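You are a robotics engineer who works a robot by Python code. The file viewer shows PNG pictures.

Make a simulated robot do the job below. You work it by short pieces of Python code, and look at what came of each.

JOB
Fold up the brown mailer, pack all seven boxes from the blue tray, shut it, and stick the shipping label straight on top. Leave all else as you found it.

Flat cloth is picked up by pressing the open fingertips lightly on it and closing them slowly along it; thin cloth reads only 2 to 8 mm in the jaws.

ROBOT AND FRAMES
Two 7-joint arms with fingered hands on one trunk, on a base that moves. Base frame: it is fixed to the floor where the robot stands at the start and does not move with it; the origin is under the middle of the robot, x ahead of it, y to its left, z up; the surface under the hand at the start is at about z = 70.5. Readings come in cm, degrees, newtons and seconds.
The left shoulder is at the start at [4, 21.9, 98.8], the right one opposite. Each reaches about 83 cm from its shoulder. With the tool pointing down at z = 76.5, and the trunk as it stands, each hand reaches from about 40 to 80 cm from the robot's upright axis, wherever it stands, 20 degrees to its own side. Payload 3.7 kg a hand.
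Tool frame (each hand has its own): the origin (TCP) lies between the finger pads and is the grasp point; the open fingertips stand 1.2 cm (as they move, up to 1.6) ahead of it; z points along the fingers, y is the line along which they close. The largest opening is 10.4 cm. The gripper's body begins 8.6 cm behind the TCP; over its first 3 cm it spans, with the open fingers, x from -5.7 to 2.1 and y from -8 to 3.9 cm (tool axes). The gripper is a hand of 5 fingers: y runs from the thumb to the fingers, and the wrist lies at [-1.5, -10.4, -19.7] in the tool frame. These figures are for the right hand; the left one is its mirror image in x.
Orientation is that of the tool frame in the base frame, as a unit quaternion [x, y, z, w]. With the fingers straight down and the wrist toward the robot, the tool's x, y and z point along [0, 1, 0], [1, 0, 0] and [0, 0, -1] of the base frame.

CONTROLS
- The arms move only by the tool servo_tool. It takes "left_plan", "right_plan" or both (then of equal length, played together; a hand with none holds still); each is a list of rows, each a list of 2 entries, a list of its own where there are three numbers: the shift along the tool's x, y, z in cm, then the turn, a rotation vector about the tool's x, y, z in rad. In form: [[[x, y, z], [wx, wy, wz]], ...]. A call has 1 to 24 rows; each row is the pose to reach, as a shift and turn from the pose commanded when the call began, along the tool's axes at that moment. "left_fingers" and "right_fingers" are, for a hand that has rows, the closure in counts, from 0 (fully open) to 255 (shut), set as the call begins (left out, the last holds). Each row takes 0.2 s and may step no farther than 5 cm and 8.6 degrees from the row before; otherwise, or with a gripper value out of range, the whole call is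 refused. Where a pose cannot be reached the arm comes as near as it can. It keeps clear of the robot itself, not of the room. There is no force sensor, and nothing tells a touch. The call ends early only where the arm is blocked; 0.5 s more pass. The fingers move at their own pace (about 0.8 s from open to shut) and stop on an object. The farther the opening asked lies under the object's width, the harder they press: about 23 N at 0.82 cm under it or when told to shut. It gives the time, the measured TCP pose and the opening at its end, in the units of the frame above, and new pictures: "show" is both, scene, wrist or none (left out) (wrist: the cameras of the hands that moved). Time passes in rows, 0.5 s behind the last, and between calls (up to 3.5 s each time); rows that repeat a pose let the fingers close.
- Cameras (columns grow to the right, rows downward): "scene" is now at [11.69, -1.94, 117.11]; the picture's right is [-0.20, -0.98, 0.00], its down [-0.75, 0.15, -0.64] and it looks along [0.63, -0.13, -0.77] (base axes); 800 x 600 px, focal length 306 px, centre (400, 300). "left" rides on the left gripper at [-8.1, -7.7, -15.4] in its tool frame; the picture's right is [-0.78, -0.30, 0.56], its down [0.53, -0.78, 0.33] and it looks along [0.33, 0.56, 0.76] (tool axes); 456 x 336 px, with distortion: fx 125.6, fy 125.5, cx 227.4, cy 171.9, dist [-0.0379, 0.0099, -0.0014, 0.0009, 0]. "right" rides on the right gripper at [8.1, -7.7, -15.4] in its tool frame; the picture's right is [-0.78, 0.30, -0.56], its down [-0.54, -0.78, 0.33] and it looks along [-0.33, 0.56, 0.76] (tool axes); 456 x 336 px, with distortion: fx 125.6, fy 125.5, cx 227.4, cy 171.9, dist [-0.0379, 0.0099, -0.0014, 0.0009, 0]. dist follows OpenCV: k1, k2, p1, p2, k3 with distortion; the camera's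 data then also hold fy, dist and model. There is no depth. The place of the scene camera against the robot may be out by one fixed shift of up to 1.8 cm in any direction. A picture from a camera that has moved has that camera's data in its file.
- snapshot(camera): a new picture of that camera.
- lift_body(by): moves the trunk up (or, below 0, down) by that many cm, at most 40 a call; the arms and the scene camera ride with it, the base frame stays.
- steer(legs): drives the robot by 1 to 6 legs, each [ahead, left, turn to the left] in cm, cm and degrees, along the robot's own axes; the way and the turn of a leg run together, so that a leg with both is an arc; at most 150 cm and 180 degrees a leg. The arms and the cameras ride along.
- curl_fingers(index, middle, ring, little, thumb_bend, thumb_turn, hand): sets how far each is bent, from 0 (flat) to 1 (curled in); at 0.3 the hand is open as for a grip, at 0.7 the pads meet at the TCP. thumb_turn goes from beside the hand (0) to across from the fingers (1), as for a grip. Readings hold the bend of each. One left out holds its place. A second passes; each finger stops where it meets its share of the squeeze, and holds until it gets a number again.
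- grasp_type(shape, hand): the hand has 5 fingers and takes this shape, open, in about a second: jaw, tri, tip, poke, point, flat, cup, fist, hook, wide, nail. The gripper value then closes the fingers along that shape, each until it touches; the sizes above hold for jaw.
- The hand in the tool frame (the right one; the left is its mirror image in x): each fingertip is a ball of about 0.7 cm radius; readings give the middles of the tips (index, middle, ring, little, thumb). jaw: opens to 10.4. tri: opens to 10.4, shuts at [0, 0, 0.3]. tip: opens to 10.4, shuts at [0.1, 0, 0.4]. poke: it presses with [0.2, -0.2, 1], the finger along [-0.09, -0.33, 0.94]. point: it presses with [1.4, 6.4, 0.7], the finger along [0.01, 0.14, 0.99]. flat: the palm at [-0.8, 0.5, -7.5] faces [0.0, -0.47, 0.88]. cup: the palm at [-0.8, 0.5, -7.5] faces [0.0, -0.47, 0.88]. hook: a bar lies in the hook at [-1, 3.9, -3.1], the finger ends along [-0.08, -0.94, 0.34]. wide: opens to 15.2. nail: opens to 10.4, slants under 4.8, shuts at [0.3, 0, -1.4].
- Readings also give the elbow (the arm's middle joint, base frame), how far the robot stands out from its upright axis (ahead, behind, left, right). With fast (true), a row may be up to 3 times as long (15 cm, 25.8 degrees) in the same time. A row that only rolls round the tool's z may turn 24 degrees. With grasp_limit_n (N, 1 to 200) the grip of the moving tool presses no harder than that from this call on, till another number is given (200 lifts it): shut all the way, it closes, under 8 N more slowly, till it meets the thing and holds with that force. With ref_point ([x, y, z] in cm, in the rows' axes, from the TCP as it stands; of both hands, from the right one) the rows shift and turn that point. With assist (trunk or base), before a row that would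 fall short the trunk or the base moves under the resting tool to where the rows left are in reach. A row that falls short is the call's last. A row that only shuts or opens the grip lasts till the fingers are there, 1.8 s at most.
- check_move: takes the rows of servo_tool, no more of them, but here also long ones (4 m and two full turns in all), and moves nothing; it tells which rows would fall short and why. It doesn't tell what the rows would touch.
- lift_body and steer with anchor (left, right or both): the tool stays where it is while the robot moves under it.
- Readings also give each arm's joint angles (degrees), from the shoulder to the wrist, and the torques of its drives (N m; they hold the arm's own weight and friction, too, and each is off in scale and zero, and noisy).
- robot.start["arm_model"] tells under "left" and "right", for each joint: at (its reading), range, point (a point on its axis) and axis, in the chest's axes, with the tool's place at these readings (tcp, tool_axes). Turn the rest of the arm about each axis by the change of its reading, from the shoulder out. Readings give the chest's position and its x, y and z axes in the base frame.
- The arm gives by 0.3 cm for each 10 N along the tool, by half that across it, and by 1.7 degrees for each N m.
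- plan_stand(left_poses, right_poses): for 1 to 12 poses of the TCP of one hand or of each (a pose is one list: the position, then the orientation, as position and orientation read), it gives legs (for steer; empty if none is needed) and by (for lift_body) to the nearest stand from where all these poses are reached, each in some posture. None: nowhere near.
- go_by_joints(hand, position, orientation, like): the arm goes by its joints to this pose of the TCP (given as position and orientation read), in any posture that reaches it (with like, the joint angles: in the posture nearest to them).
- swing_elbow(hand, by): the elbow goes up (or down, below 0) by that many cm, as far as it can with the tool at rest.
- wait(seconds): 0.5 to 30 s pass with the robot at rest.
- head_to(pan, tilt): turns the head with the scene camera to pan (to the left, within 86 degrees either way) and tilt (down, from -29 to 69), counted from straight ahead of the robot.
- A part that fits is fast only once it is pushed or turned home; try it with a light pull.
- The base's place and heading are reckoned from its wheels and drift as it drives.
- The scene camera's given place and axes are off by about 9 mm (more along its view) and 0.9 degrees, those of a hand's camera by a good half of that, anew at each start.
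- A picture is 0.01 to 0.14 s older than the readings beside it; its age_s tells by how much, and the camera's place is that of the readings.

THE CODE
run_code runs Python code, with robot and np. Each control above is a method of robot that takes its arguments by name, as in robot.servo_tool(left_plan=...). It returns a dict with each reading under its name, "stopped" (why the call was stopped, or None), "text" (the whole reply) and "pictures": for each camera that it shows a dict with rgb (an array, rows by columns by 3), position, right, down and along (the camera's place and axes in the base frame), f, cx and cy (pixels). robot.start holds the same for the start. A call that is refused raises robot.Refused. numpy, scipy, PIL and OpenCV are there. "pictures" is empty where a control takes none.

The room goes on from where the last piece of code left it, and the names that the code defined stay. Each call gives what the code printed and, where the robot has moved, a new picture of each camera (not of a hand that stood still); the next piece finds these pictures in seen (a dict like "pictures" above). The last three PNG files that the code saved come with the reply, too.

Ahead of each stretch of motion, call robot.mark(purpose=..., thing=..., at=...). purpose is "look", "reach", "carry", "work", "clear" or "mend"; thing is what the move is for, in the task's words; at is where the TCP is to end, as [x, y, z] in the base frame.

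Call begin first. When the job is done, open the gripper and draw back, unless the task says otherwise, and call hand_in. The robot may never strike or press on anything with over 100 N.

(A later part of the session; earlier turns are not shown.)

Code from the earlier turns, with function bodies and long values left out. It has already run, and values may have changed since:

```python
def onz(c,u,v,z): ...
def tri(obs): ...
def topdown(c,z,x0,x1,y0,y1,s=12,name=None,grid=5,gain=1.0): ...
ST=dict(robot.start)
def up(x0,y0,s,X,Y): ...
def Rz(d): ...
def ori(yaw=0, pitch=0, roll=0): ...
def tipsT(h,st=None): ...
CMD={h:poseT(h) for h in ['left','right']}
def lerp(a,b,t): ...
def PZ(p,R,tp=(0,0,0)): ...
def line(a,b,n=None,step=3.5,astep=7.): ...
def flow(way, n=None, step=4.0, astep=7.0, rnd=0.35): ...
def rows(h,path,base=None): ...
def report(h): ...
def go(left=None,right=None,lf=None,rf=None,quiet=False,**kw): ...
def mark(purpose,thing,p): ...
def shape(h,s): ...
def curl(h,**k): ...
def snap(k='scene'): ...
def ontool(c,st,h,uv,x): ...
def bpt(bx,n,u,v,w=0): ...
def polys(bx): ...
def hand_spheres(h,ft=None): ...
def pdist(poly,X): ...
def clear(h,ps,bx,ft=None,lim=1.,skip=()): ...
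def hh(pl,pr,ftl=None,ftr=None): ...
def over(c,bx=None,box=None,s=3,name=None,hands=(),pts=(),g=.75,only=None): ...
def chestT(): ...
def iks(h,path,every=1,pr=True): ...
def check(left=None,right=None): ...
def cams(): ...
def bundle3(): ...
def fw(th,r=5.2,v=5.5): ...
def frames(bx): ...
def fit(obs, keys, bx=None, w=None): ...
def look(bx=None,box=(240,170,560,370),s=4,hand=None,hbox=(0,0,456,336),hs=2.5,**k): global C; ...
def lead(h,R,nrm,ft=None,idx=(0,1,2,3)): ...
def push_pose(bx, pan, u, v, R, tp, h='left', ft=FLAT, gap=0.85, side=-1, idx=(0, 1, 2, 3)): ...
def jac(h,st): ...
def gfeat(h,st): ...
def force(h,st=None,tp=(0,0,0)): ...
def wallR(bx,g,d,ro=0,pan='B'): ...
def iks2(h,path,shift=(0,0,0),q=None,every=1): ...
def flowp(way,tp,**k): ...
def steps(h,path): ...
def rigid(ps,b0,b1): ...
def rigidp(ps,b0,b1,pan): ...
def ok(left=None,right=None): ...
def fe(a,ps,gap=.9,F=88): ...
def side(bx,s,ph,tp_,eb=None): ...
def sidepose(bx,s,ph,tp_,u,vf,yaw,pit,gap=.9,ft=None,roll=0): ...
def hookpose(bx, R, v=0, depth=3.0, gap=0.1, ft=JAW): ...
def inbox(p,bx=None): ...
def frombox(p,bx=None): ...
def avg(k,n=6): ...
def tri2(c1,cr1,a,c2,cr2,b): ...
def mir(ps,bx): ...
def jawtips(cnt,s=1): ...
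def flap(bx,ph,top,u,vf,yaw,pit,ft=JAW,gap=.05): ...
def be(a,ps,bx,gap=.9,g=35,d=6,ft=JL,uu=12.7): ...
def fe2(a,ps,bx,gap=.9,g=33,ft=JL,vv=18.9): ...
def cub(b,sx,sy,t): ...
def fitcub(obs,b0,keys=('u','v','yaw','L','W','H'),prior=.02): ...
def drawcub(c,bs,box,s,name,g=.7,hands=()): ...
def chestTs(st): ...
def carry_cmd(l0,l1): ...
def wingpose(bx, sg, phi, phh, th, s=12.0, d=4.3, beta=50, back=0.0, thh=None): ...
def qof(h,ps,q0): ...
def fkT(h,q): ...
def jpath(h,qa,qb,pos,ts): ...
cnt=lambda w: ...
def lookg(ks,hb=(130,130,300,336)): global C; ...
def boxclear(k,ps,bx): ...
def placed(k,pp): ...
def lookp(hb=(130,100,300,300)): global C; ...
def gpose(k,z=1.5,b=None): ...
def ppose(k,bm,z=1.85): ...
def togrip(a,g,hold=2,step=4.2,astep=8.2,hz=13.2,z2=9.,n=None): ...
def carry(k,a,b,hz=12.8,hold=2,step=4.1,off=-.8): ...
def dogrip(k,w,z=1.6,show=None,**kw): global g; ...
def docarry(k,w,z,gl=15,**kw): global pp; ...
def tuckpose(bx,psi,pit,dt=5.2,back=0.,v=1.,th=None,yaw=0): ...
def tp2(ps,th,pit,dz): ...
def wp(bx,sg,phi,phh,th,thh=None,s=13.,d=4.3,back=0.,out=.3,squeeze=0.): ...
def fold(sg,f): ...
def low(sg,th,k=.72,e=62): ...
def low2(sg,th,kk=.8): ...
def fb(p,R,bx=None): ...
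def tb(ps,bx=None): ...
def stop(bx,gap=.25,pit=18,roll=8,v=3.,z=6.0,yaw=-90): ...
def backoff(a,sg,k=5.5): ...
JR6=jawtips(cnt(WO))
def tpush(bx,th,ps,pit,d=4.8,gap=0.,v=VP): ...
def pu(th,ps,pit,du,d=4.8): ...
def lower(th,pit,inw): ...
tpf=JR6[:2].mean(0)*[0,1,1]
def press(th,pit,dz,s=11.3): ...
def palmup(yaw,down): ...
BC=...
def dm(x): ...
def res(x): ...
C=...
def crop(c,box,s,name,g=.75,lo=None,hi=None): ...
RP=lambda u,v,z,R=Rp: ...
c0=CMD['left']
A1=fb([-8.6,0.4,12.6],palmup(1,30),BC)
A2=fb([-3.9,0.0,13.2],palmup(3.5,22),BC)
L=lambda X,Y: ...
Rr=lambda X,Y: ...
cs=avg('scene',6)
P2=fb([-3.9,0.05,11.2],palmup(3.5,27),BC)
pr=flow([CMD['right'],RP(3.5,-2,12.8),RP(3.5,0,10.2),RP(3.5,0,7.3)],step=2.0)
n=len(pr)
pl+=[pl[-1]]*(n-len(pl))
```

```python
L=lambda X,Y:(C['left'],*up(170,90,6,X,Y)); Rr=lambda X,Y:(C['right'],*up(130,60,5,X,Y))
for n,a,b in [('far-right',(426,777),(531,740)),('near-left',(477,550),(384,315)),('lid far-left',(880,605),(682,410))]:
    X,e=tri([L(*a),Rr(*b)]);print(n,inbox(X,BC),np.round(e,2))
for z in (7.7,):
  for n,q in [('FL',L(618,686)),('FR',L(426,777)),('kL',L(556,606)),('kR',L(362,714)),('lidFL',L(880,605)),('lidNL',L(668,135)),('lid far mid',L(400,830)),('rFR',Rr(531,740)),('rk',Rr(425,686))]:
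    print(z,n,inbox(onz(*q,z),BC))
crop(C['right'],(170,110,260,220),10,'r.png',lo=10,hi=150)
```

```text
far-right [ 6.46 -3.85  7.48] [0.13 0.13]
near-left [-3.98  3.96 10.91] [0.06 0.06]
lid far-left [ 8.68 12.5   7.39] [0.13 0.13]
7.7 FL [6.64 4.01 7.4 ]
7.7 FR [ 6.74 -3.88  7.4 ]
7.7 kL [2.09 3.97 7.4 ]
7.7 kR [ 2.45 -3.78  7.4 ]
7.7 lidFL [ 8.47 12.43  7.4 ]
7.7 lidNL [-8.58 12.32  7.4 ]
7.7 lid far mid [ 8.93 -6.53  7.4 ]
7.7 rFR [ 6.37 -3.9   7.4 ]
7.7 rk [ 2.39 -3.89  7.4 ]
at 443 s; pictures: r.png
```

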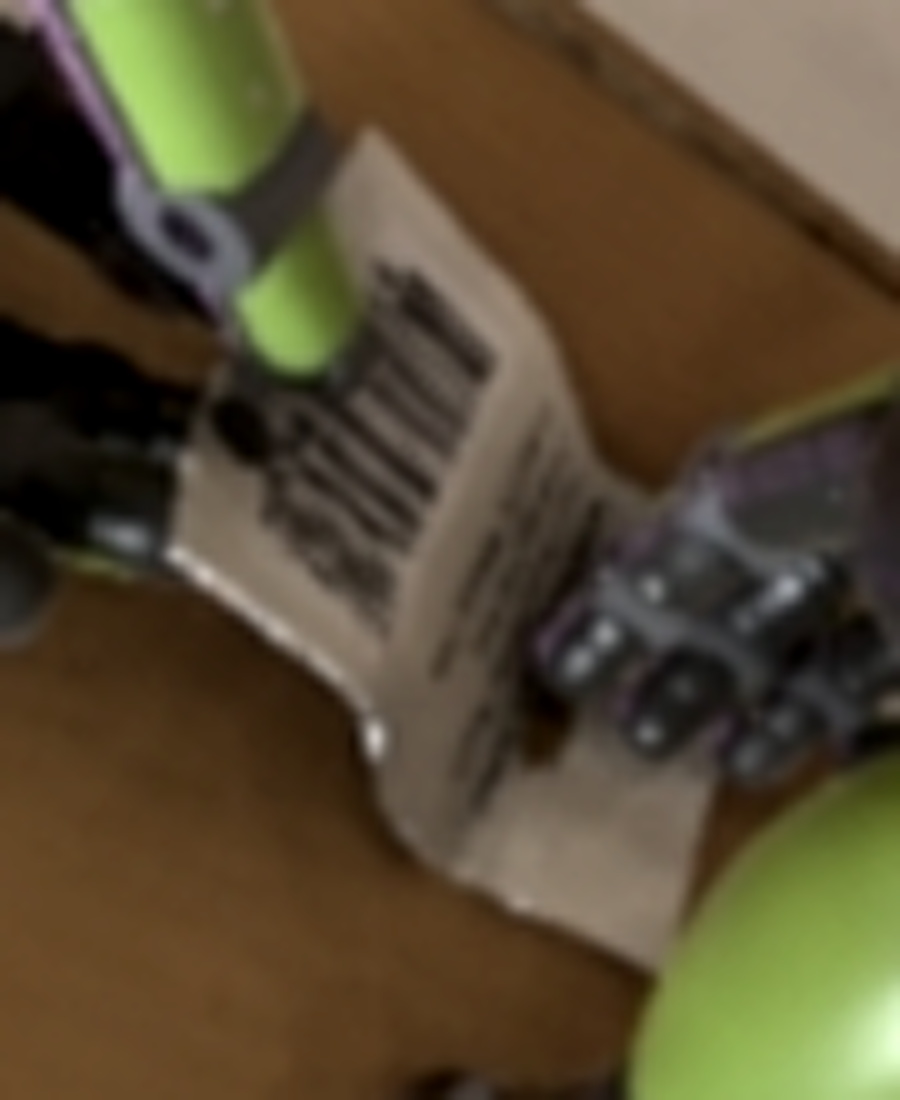

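```python
W1=fb([-6.0,0.0,11.2],palmup(3.5,32),BC);W2=fb([-9.0,0.1,11.0],palmup(3,38),BC)
pl=flow([CMD['left'],W1,W2],step=1.2)
pl=[lerp(CMD['left'],pl[0],.3)]+pl
print(steps('left',pl))
if ok(left=pl):
    mark('clear','shipping label',pl[-1][0])
    go(left=pl,lf=205);report('right')
    for k in ['left','right']: C[k]=avg(k,8)
    over(C['left'],BC,(170,110,350,260),6,'l.png',hands=('left',),only=('lid',))
    over(C['right'],BC,(110,60,290,260),5,'r.png',hands=('left','right'),only=('lid',))
```

```text
(np.float64(1.02), np.float64(2.41), 7)
left T [ -6.69 -23.8   11.41] err [0.   0.25 0.11] rot err [-0.15 -0.14  0.16] w 1.88 q [  71.  -14.  -91.  100.   58. -103.  -66.] tau [11.74, -3.4, 6.43, 3.03, -0.26, 0.02, -0.01]
right T [  5.55 -27.38   9.54] err [-0.17  0.33  1.06] rot err [ 1.69 -0.44  0.02] w 6.1 q [ 77.  50. -89.  97. 105. -62. -48.] tau [6.11, 2.83, 0.75, -0.82, -1.24, -0.3, -0.22]
at 446 s; pictures: scene, left, l.png, r.png
```

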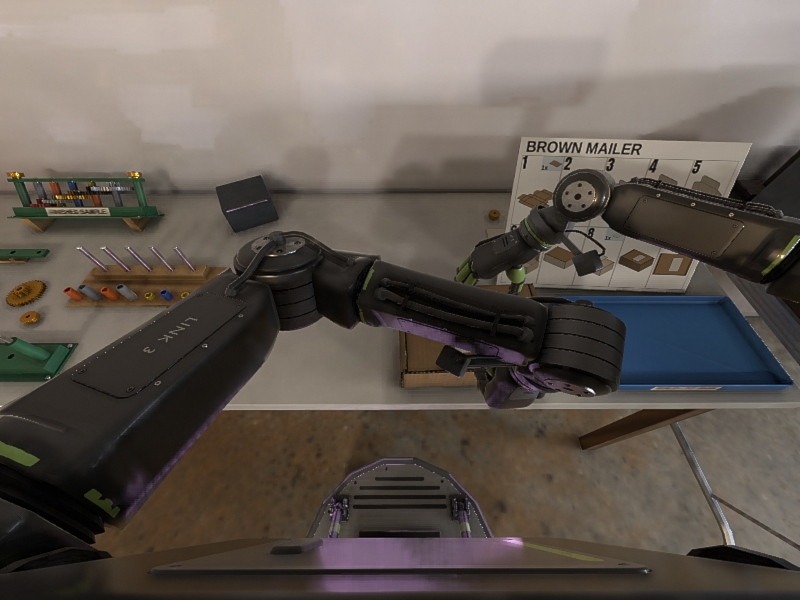

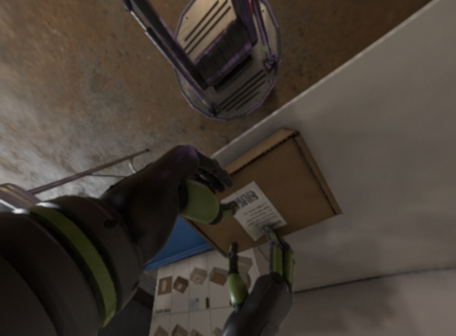

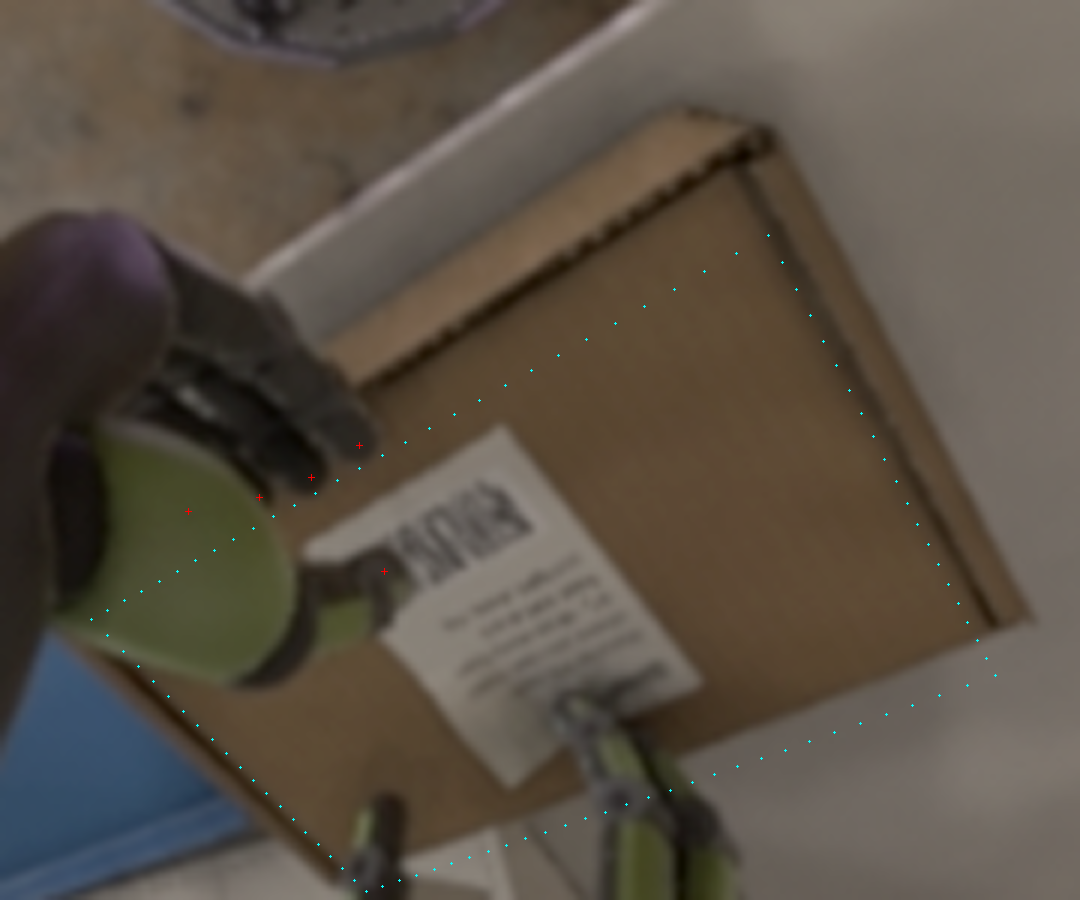

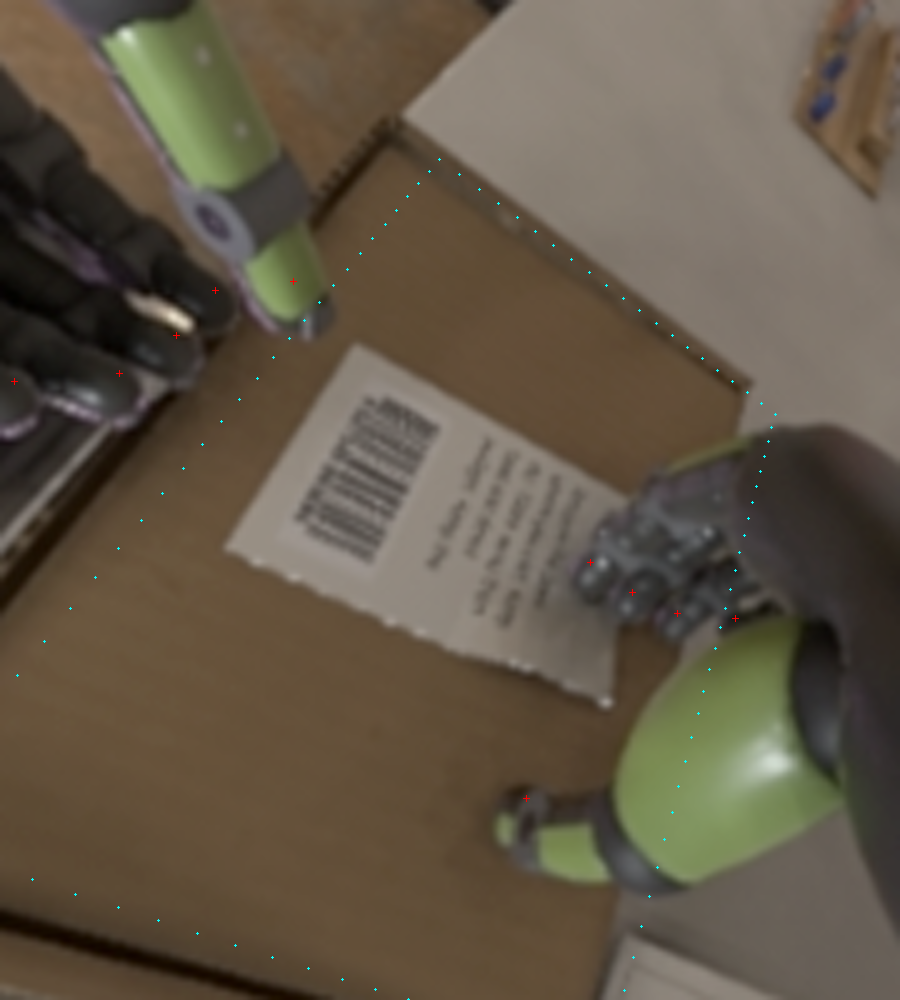

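```python
L=lambda X,Y:(C['left'],*up(170,110,6,X,Y)); Rr=lambda X,Y:(C['right'],*up(110,60,5,X,Y))
Q={}
for n,a,b in [('far-right',(512,790),(610,706)),('near-left',(501,424),(357,344)),('near-right',(303,549),(226,548)),('box far-left',(1032,620),(752,384)),('box near-left',(775,130),(394,113))]:
    X,e=tri([L(*a),Rr(*b)]);Q[n]=X;print(n,inbox(X,BC),np.round(e,2))
for n,q in [('FL',L(703,684)),('FR',L(512,790)),('NL',L(501,424)),('NR',L(303,549)),('lidFL',L(993,622)),('lidNL',L(738,172)),('lid far mid',L(420,848)),('lid near mid',L(390,385))]:
    print(n,inbox(onz(*q,7.75),BC))
crop(C['right'],(145,115,255,215),9,'r.png',lo=10,hi=160)
crop(C['left'],(210,170,300,250),11,'l.png',lo=20,hi=150)
print(inbox(tipsT('right'),BC))
```

```text
far-right [ 5.16 -3.35  8.28] [0.12 0.12]
near-left [-6.86  3.72  6.78] [0.03 0.03]
near-right [-6.43 -4.08  6.94] [0. 0.]
box far-left [ 7.57 13.79  7.07] [0.13 0.13]
box near-left [-10.46  13.3    7.08] [0.13 0.13]
FL [4.79 4.34 7.45]
FR [ 6.33 -3.83  7.45]
NL [-7.22  3.85  7.45]
NR [-6.7  -3.77  7.45]
lidFL [ 6.8  12.79  7.45]
lidNL [-10.04  12.18   7.45]
lid far mid [ 7.63 -8.81  7.45]
lid near mid [-9.97  1.89  7.45]
[[ 2.69  0.42  8.44]
 [ 4.45  0.3   8.38]
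 [ 6.1   0.34  8.68]
 [ 7.58  0.67  9.84]
 [ 3.04 -6.97  9.32]]
at 446 s; pictures: r.png, l.png
```

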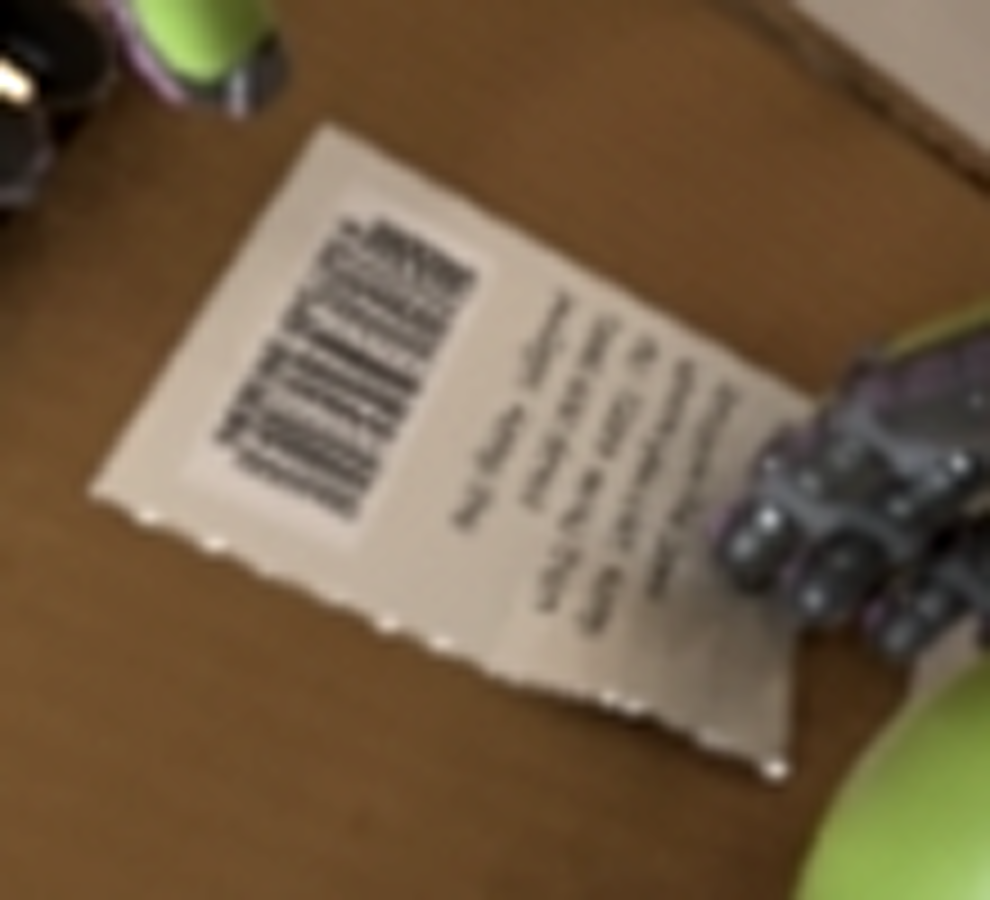

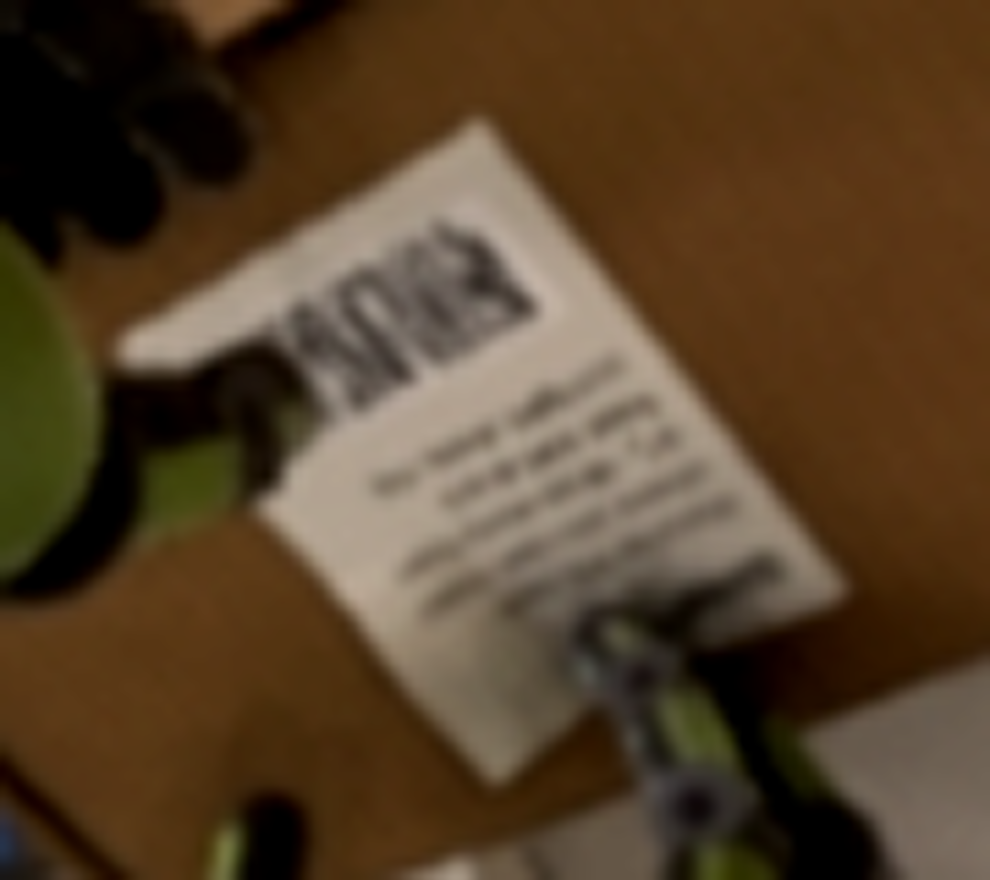

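```python
LC=np.array([-0.85,0.08]);LY=2.4
def lab(a,b):
    p=LC+(Rz(LY)@[a,b,0])[:2];return p
zc=lambda u:8.38+(u-3.5)*0.062
Rd=ori(90+LY,-10,4.5)
tpi=np.array([0.6,3.67,0.38])
def DP(a,b,z=None,dz=0):
    p=lab(a,b);return fb(*PZ([p[0],p[1],(zc(p[0]) if z is None else z)+dz],Rd,tpi),BC)
def dabs(start,pts,depth=.72):
    out=[];cur=start
    for a,b in pts:
        hi=DP(a,b,9.35);c=tb(cur,BC);ci=c[0]+c[1]@tpi
        h0=fb(*PZ([ci[0],ci[1],9.35],c[1],tpi),BC)
        out+=[lerp(h0,hi,.12),lerp(h0,hi,.95),DP(a,b,dz=-depth+.15),DP(a,b,dz=-depth)];cur=out[-1]
    return out
far=[(3.4,2.9),(3.4,-1.3),(3.4,-3.1)]
mid=[(-1.0,-3.1),(-1.0,-1.0),(-1.0,1.0),(-1.0,3.1)]
near=[(-5.2,3.1),(-5.2,1.0),(-5.2,-1.0),(-5.2,-3.1)]
d1=dabs(CMD['right'],far);d2=dabs(d1[-1],mid+near)
print(steps('right',d1+d2));iks('right',d1+d2,every=8)
print((JR6@Rd.T)[:,2])
for cand in [((-4,-2,22),palmup(-15,50)),((-2,2,24),palmup(-30,45)),((-2,2,22),palmup(-45,55)),((0,4,24),Rz(-40)@palmup(0,40)@Rz(30)),((0,4,24),Rz(-40)@palmup(0,40)@Rz(-30))]:
    e=(np.array(cand[0],float),cand[1]);pl=flow([CMD['left'],fb([-10.5,3,15],palmup(0,42),BC),e],step=3)
    print(cand[0],len(pl));iks('left',pl,every=20)
```

```text
(np.float64(3.65), np.float64(4.03), 44)
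0 e0.0 m43(j6) [ 68.  48. -74.  96.  98. -72. -44.] elbow [-13. -55.  31.]
8 e0.0 m38(j6) [ 68.  47. -73.  94.  99. -77. -49.] elbow [-13. -55.  31.]
16 e0.0 m39(j4) [ 66.  55. -72. 105.  98. -75. -46.] elbow [-17. -57.  31.]
24 e0.0 m38(j4) [ 67.  49. -73. 106.  96. -74. -39.] elbow [-14. -56.  31.]
32 e0.0 m28(j4) [ 65.  52. -74. 116.  92. -72. -32.] elbow [-15. -56.  31.]
40 e0.0 m29(j4) [ 64.  58. -72. 115.  96. -73. -39.] elbow [-18. -59.  31.]
43 e0.0 m31(j4) [ 60.  60. -72. 113.  95. -71. -44.] elbow [-19. -59.  31.]
[-0.96 -1.1  -0.86  0.6   0.42]
(-4, -2, 22) 10
0 e0.0 m9(j2) [  91.  -14. -101.  103.   76.  -86.  -59.] elbow [-4.  2. 39.]
9 e0.0 m14(j4) [106.  33. -96. 130.  99. -83. -99.] elbow [-8. 27. 47.]
(-2, 2, 24) 12
0 e0.0 m9(j2) [  91.  -14. -101.  103.   76.  -86.  -59.] elbow [-4.  2. 39.]
11 e0.0 m11(j4) [ 106.   47.  -93.  133.   97.  -84. -124.] elbow [-12.  33.  45.]
(-2, 2, 22) 11
0 e0.0 m9(j2) [  91.  -14. -101.  103.   77.  -86.  -59.] elbow [-4.  2. 39.]
10 e0.0 m18(j4) [ 103.   44.  -94.  126.  102.  -90. -143.] elbow [-11.  32.  45.]
(0, 4, 24) 12
0 e0.0 m9(j2) [  91.  -14. -101.  103.   77.  -86.  -59.] elbow [-4.  2. 39.]
11 e0.0 m3(j4) [ 113.   50. -104.  141.   78.  -84. -150.] elbow [-14.  34.  47.]
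(0, 4, 24) 12
0 e0.0 m9(j2) [  91.  -14. -101.  103.   77.  -86.  -59.] elbow [-4.  2. 39.]
11 e0.0 m17(j4) [  84.   61.  -73.  127.  104.  -79. -132.] elbow [-18.  38.  38.]
at 446 s; pictures: none, as the robot has not moved
```

```python
LE=(np.array([1.,-1,22]),palmup(-10,55))
plA=flow([CMD['left'],fb([-10.3,3,15.5],palmup(0,42),BC),LE],step=1.9)
print(len(plA),steps('left',plA))
pl1,pl2=plA[:12],plA[12:]
print(min(hh(a,b,jawtips(205,-1),JR6)[0] for a,b in zip(pl1,d1)))
if ok(left=pl1,right=d1):
    mark('work','shipping label',d1[-1][0])
    go(left=pl1,right=d1)
    for k in ['left','right','scene']: C[k]=avg(k,6)
    crop(C['scene'],(385,230,585,400),5,'s.png')
    crop(C['right'],(130,80,290,240),6,'r.png',lo=10,hi=170)
    print(inbox(tipsT('right'),BC),ST['right_fingertips'])
```

```text
16 (np.float64(1.86), np.float64(1.7), 16)
8.2
left T [-1.38 -6.32 20.44] err [0.03 0.09 0.1 ] rot err [-0.03 -0.07 -0.09] w 1.88 q [ 89.  23. -83. 119.  91. -97. -91.] tau [14.38, -1.18, 6.54, 1.19, 0.06, 0.06, 0.05]
right T [  5.74 -30.3    9.63] err [-0.04  0.23  0.76] rot err [ 1.15 -0.34 -0.27] w 6.04 q [ 77.  51. -87.  94. 106. -68. -54.] tau [7.81, 2.64, 2.17, 0.09, -0.75, -0.03, -0.26]
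[[ 2.79 -2.56  8.42]
 [ 4.44 -2.69  8.37]
 [ 6.02 -2.42  8.53]
 [ 7.5  -1.94  9.64]
 [ 3.46 -9.96  9.69]] [[0.46, 3.73, 0.37], [-1.18, 3.55, 0.33], [-2.75, 3.74, 0.03], [-4.16, 3.99, -1.24], [0.07, -3.79, 0.23]]
at 449 s; pictures: scene, right, left, s.png, r.png
```

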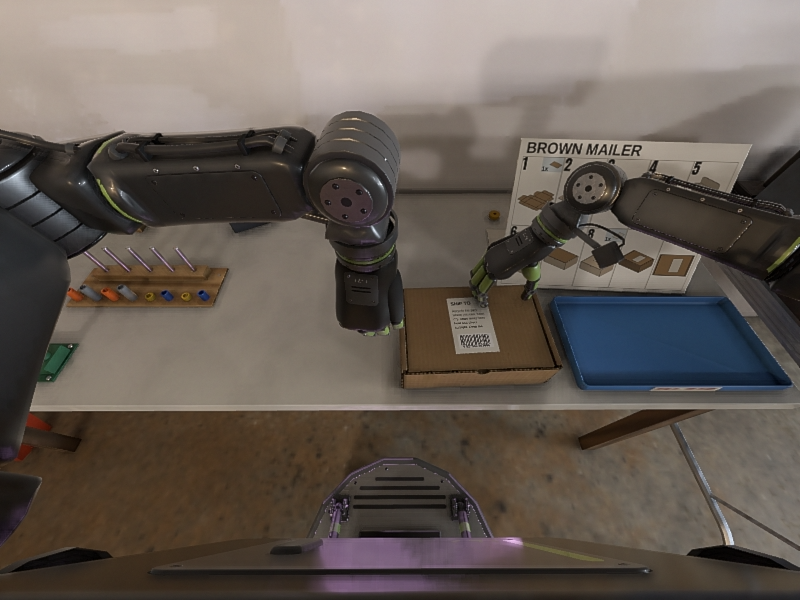

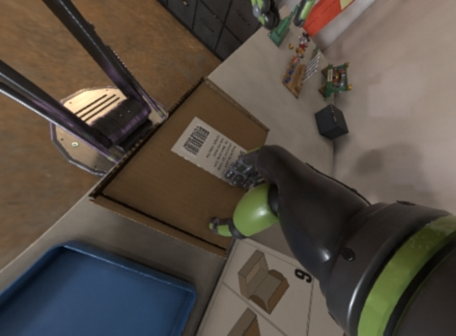

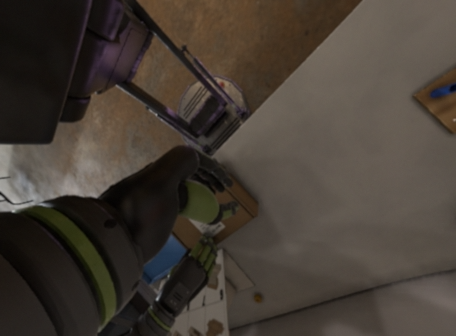

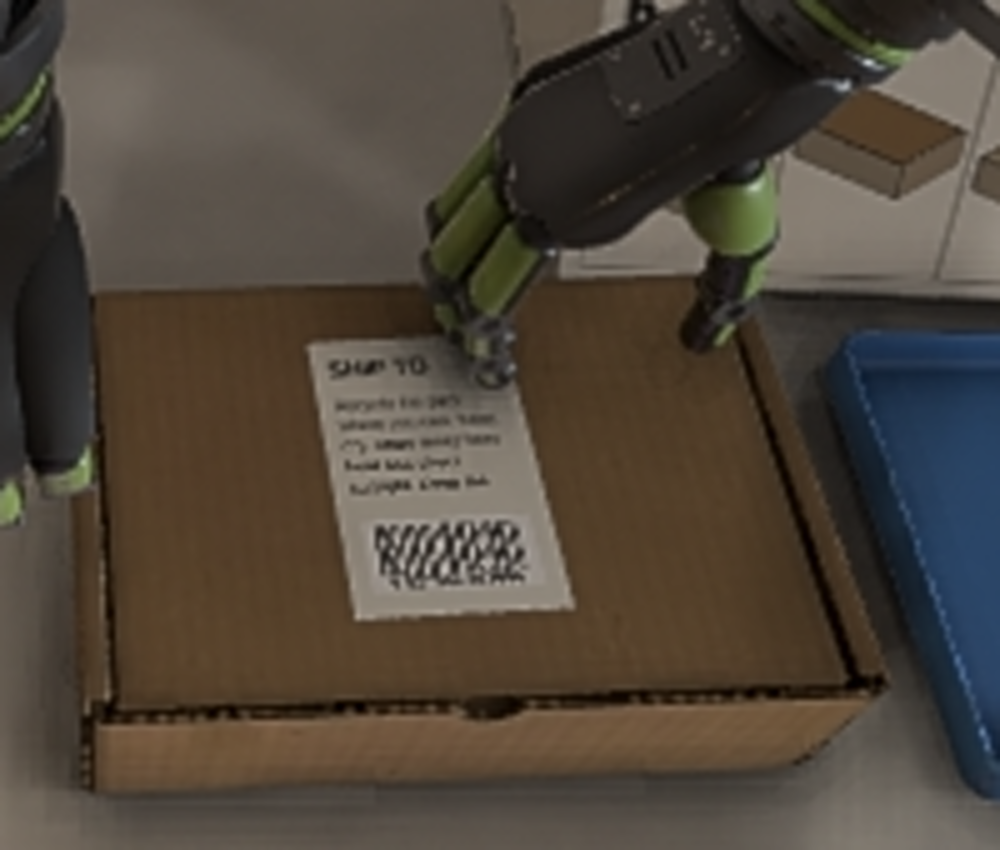

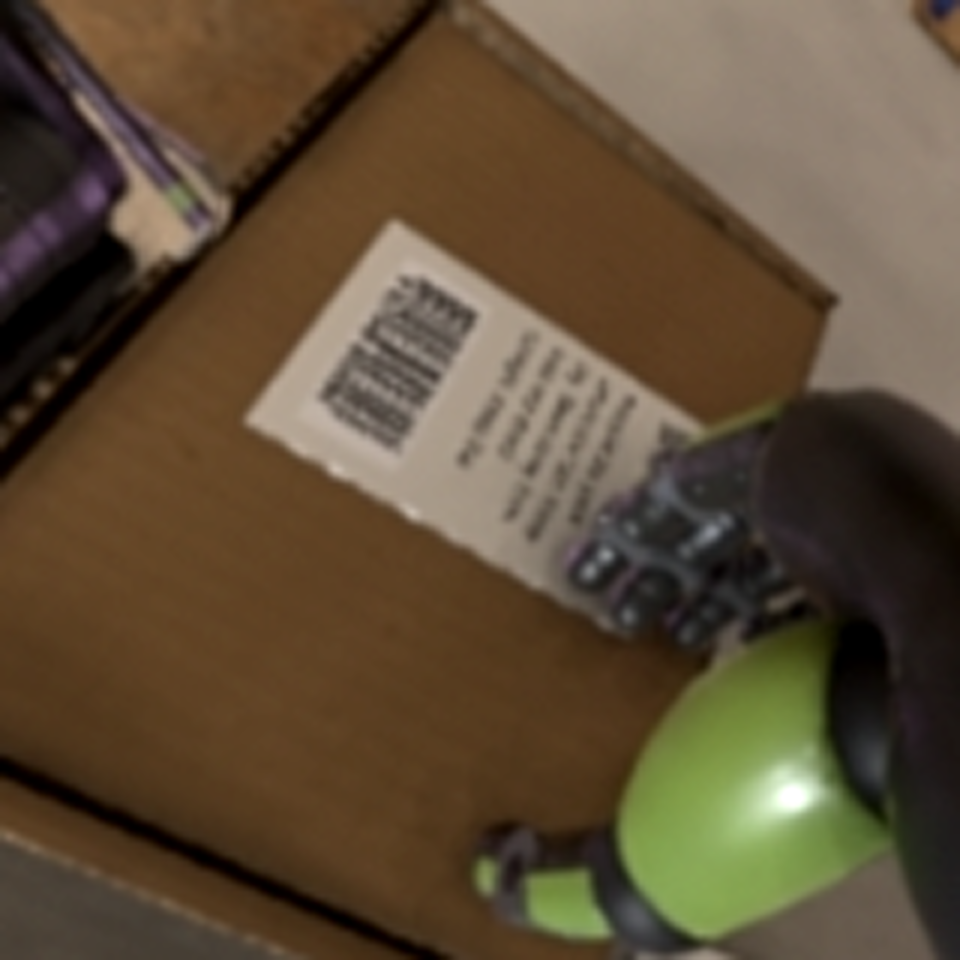

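```python
Rd=ori(90+LY,-10,5.3)
mid=[(-0.9,-3.2),(-0.9,-1.2),(-0.9,0.8),(-0.9,2.8)]
near=[(-5.1,2.8),(-5.1,0.8),(-5.1,-1.2),(-5.1,-3.2)]
d2=dabs(CMD['right'],mid+near,depth=.68)
print(steps('right',d2))
if ok(left=pl2,right=d2):
    mark('work','shipping label',d2[15][0])
    go(left=pl2,right=d2[:16],lf=0)
    print(inbox(tipsT('right'),BC),ST['right_fingertips'])
    mark('work','shipping label',d2[-1][0])
    go(right=d2[16:])
    for k in ['right','scene']: C[k]=avg(k,6)
    crop(C['scene'],(385,230,585,400),5,'s.png')
    crop(C['right'],(150,100,310,260),6,'r.png',lo=10,hi=170)
    print(inbox(tipsT('right'),BC),ST['right_fingertips'])
```

```text
(np.float64(3.57), np.float64(0.66), 32)
left T [ 0.89 -0.83 22.15] err [-0.11  0.17  0.15] rot err [-0.12  0.02 -0.11] w 9.64 q [  90.   33.  -79.  117.   97. -100. -105.] tau [13.84, -0.93, 6.66, 1.01, 0.1, 0.06, -0.02]
right T [  1.05 -24.51   9.34] err [-0.18  0.31  0.72] rot err [ 1.35 -0.21  0.01] w 5.94 q [ 77.  48. -90. 105. 101. -63. -40.] tau [7.35, 3.08, 2.33, -0.46, -0.89, -0.19, -0.32]
[[-1.93  3.14  8.19]
 [-0.41  2.98  8.13]
 [ 1.32  3.39  8.21]
 [ 2.82  3.87  9.3 ]
 [-1.2  -4.16  9.39]] [[0.49, 3.63, 0.35], [-1.02, 3.42, 0.31], [-2.75, 3.74, 0.03], [-4.16, 3.99, -1.24], [0.07, -3.79, 0.23]]
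right T [ -2.78 -30.64   9.23] err [-0.08  0.36  0.85] rot err [ 1.47 -0.31  0.24] w 5.95 q [ 76.  62. -90. 113. 103. -63. -46.] tau [5.0, 3.63, 1.75, -0.86, -1.26, -0.25, -0.27]
[[ -6.05  -2.94   8.06]
 [ -4.31  -3.11   8.1 ]
 [ -2.55  -2.79   8.18]
 [ -1.05  -2.24   9.21]
 [ -5.03 -10.28   9.27]] [[0.75, 3.69, 0.39], [-0.98, 3.44, 0.24], [-2.73, 3.66, -0.03], [-4.16, 3.99, -1.24], [0.07, -3.79, 0.23]]
at 458 s; pictures: scene, right, left, s.png, r.png
```

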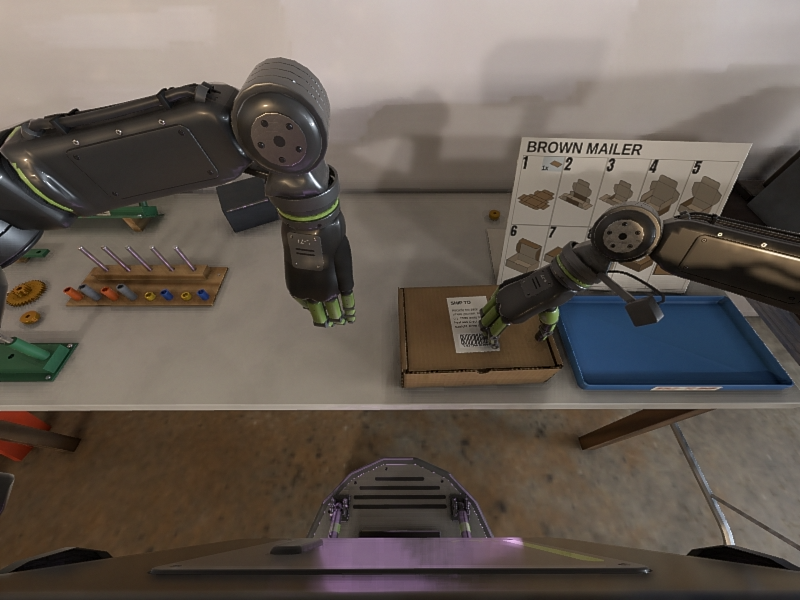

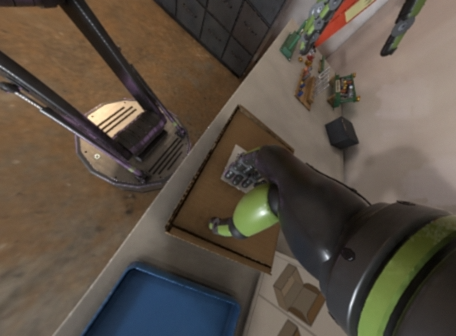

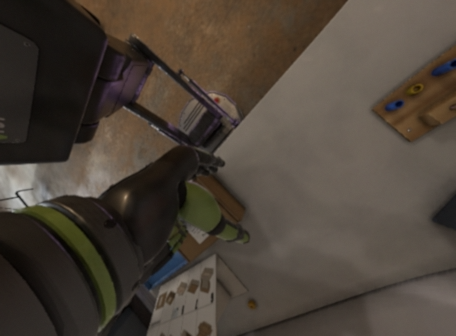

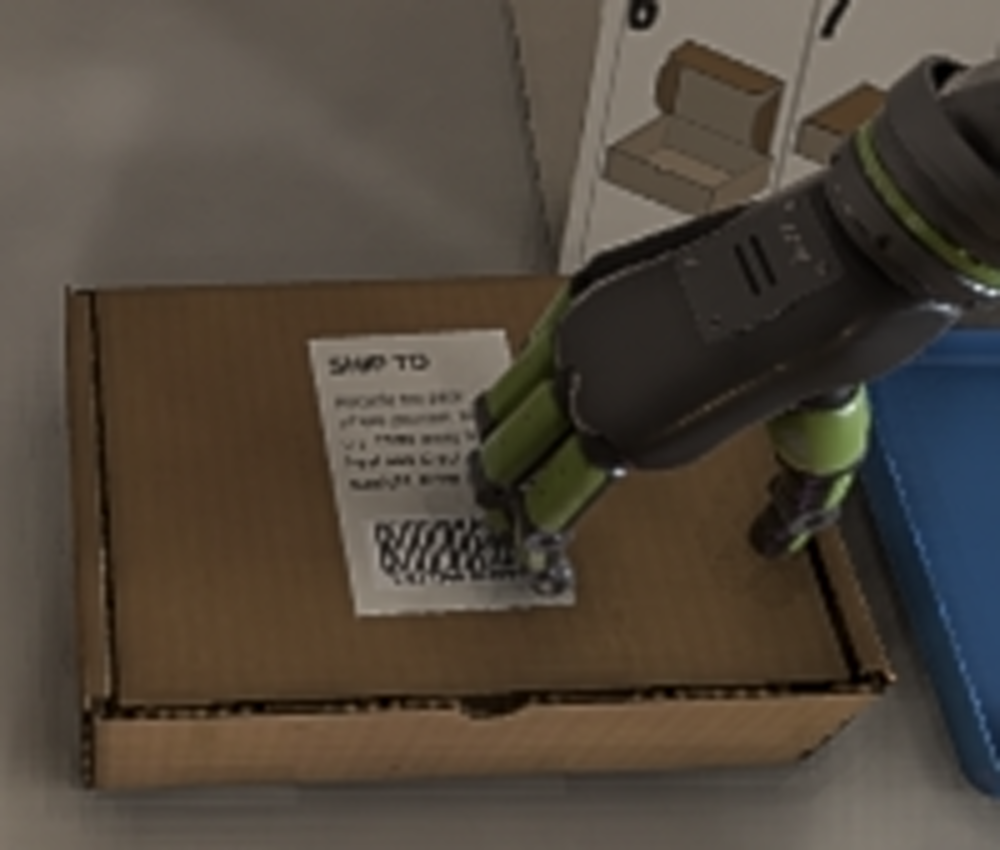

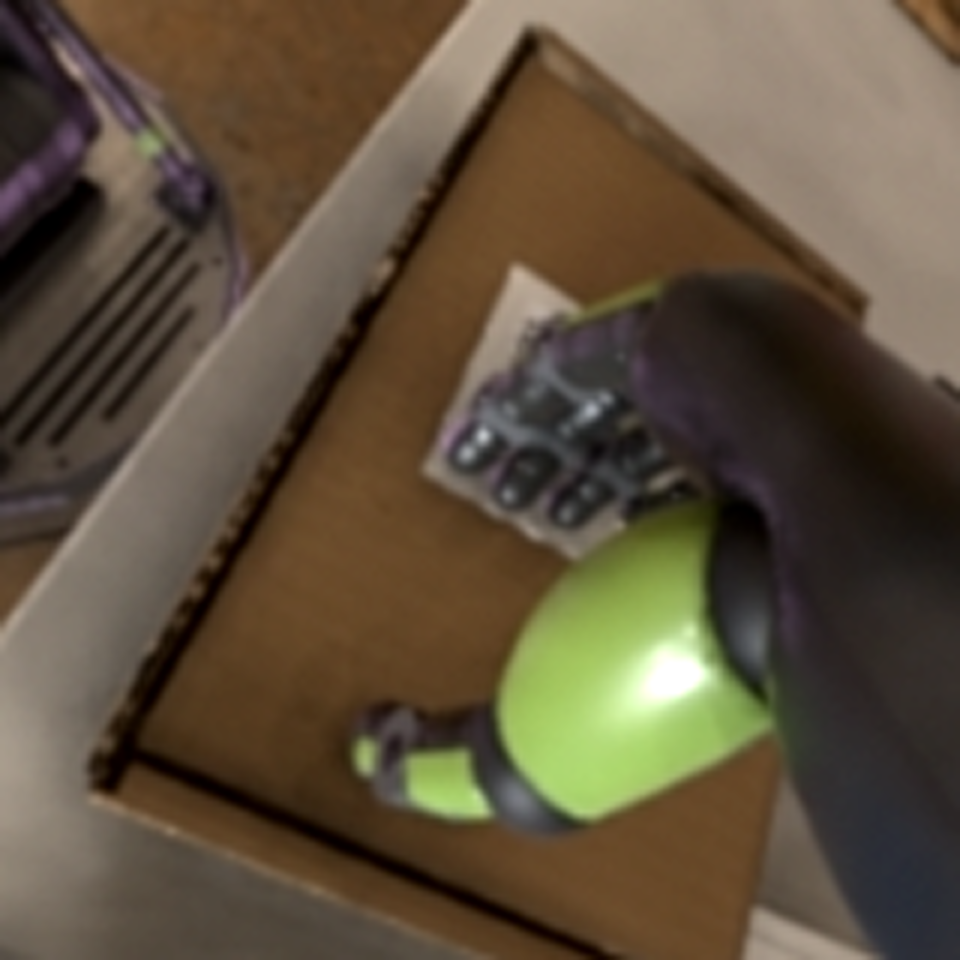

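```python
c=tb(CMD['right'],BC)
U1=fb(c[0]+[0,0,3.5],c[1],BC);U2=fb([1,-16,15],ori(80,-8,2),BC)
pr=flow([CMD['right'],U1,U2],step=2.5)
if ok(right=pr):
    mark('clear','shipping label',pr[-1][0])
    go(right=pr)
    for k in ['right','scene','left']: C[k]=avg(k,10)
    crop(C['scene'],(385,260,585,400),6,'s.png')
    crop(C['right'],(120,60,280,220),6,'r.png',lo=10,hi=170)
    topdown(C['scene'],7.7,-14,14,-42,-6,30,'t.png',grid=5,gain=1.3)
```

```text
right T [  3.34 -40.11  15.45] err [-0.01  0.02  0.15] rot err [ 0.56  0.38 -0.23] w 6.12 q [ 81.  70. -85. 101. 111. -71. -53.] tau [10.34, 1.9, 6.49, 0.62, 0.52, 0.28, -0.15]
at 467 s; pictures: scene, right, s.png, r.png, t.png
```

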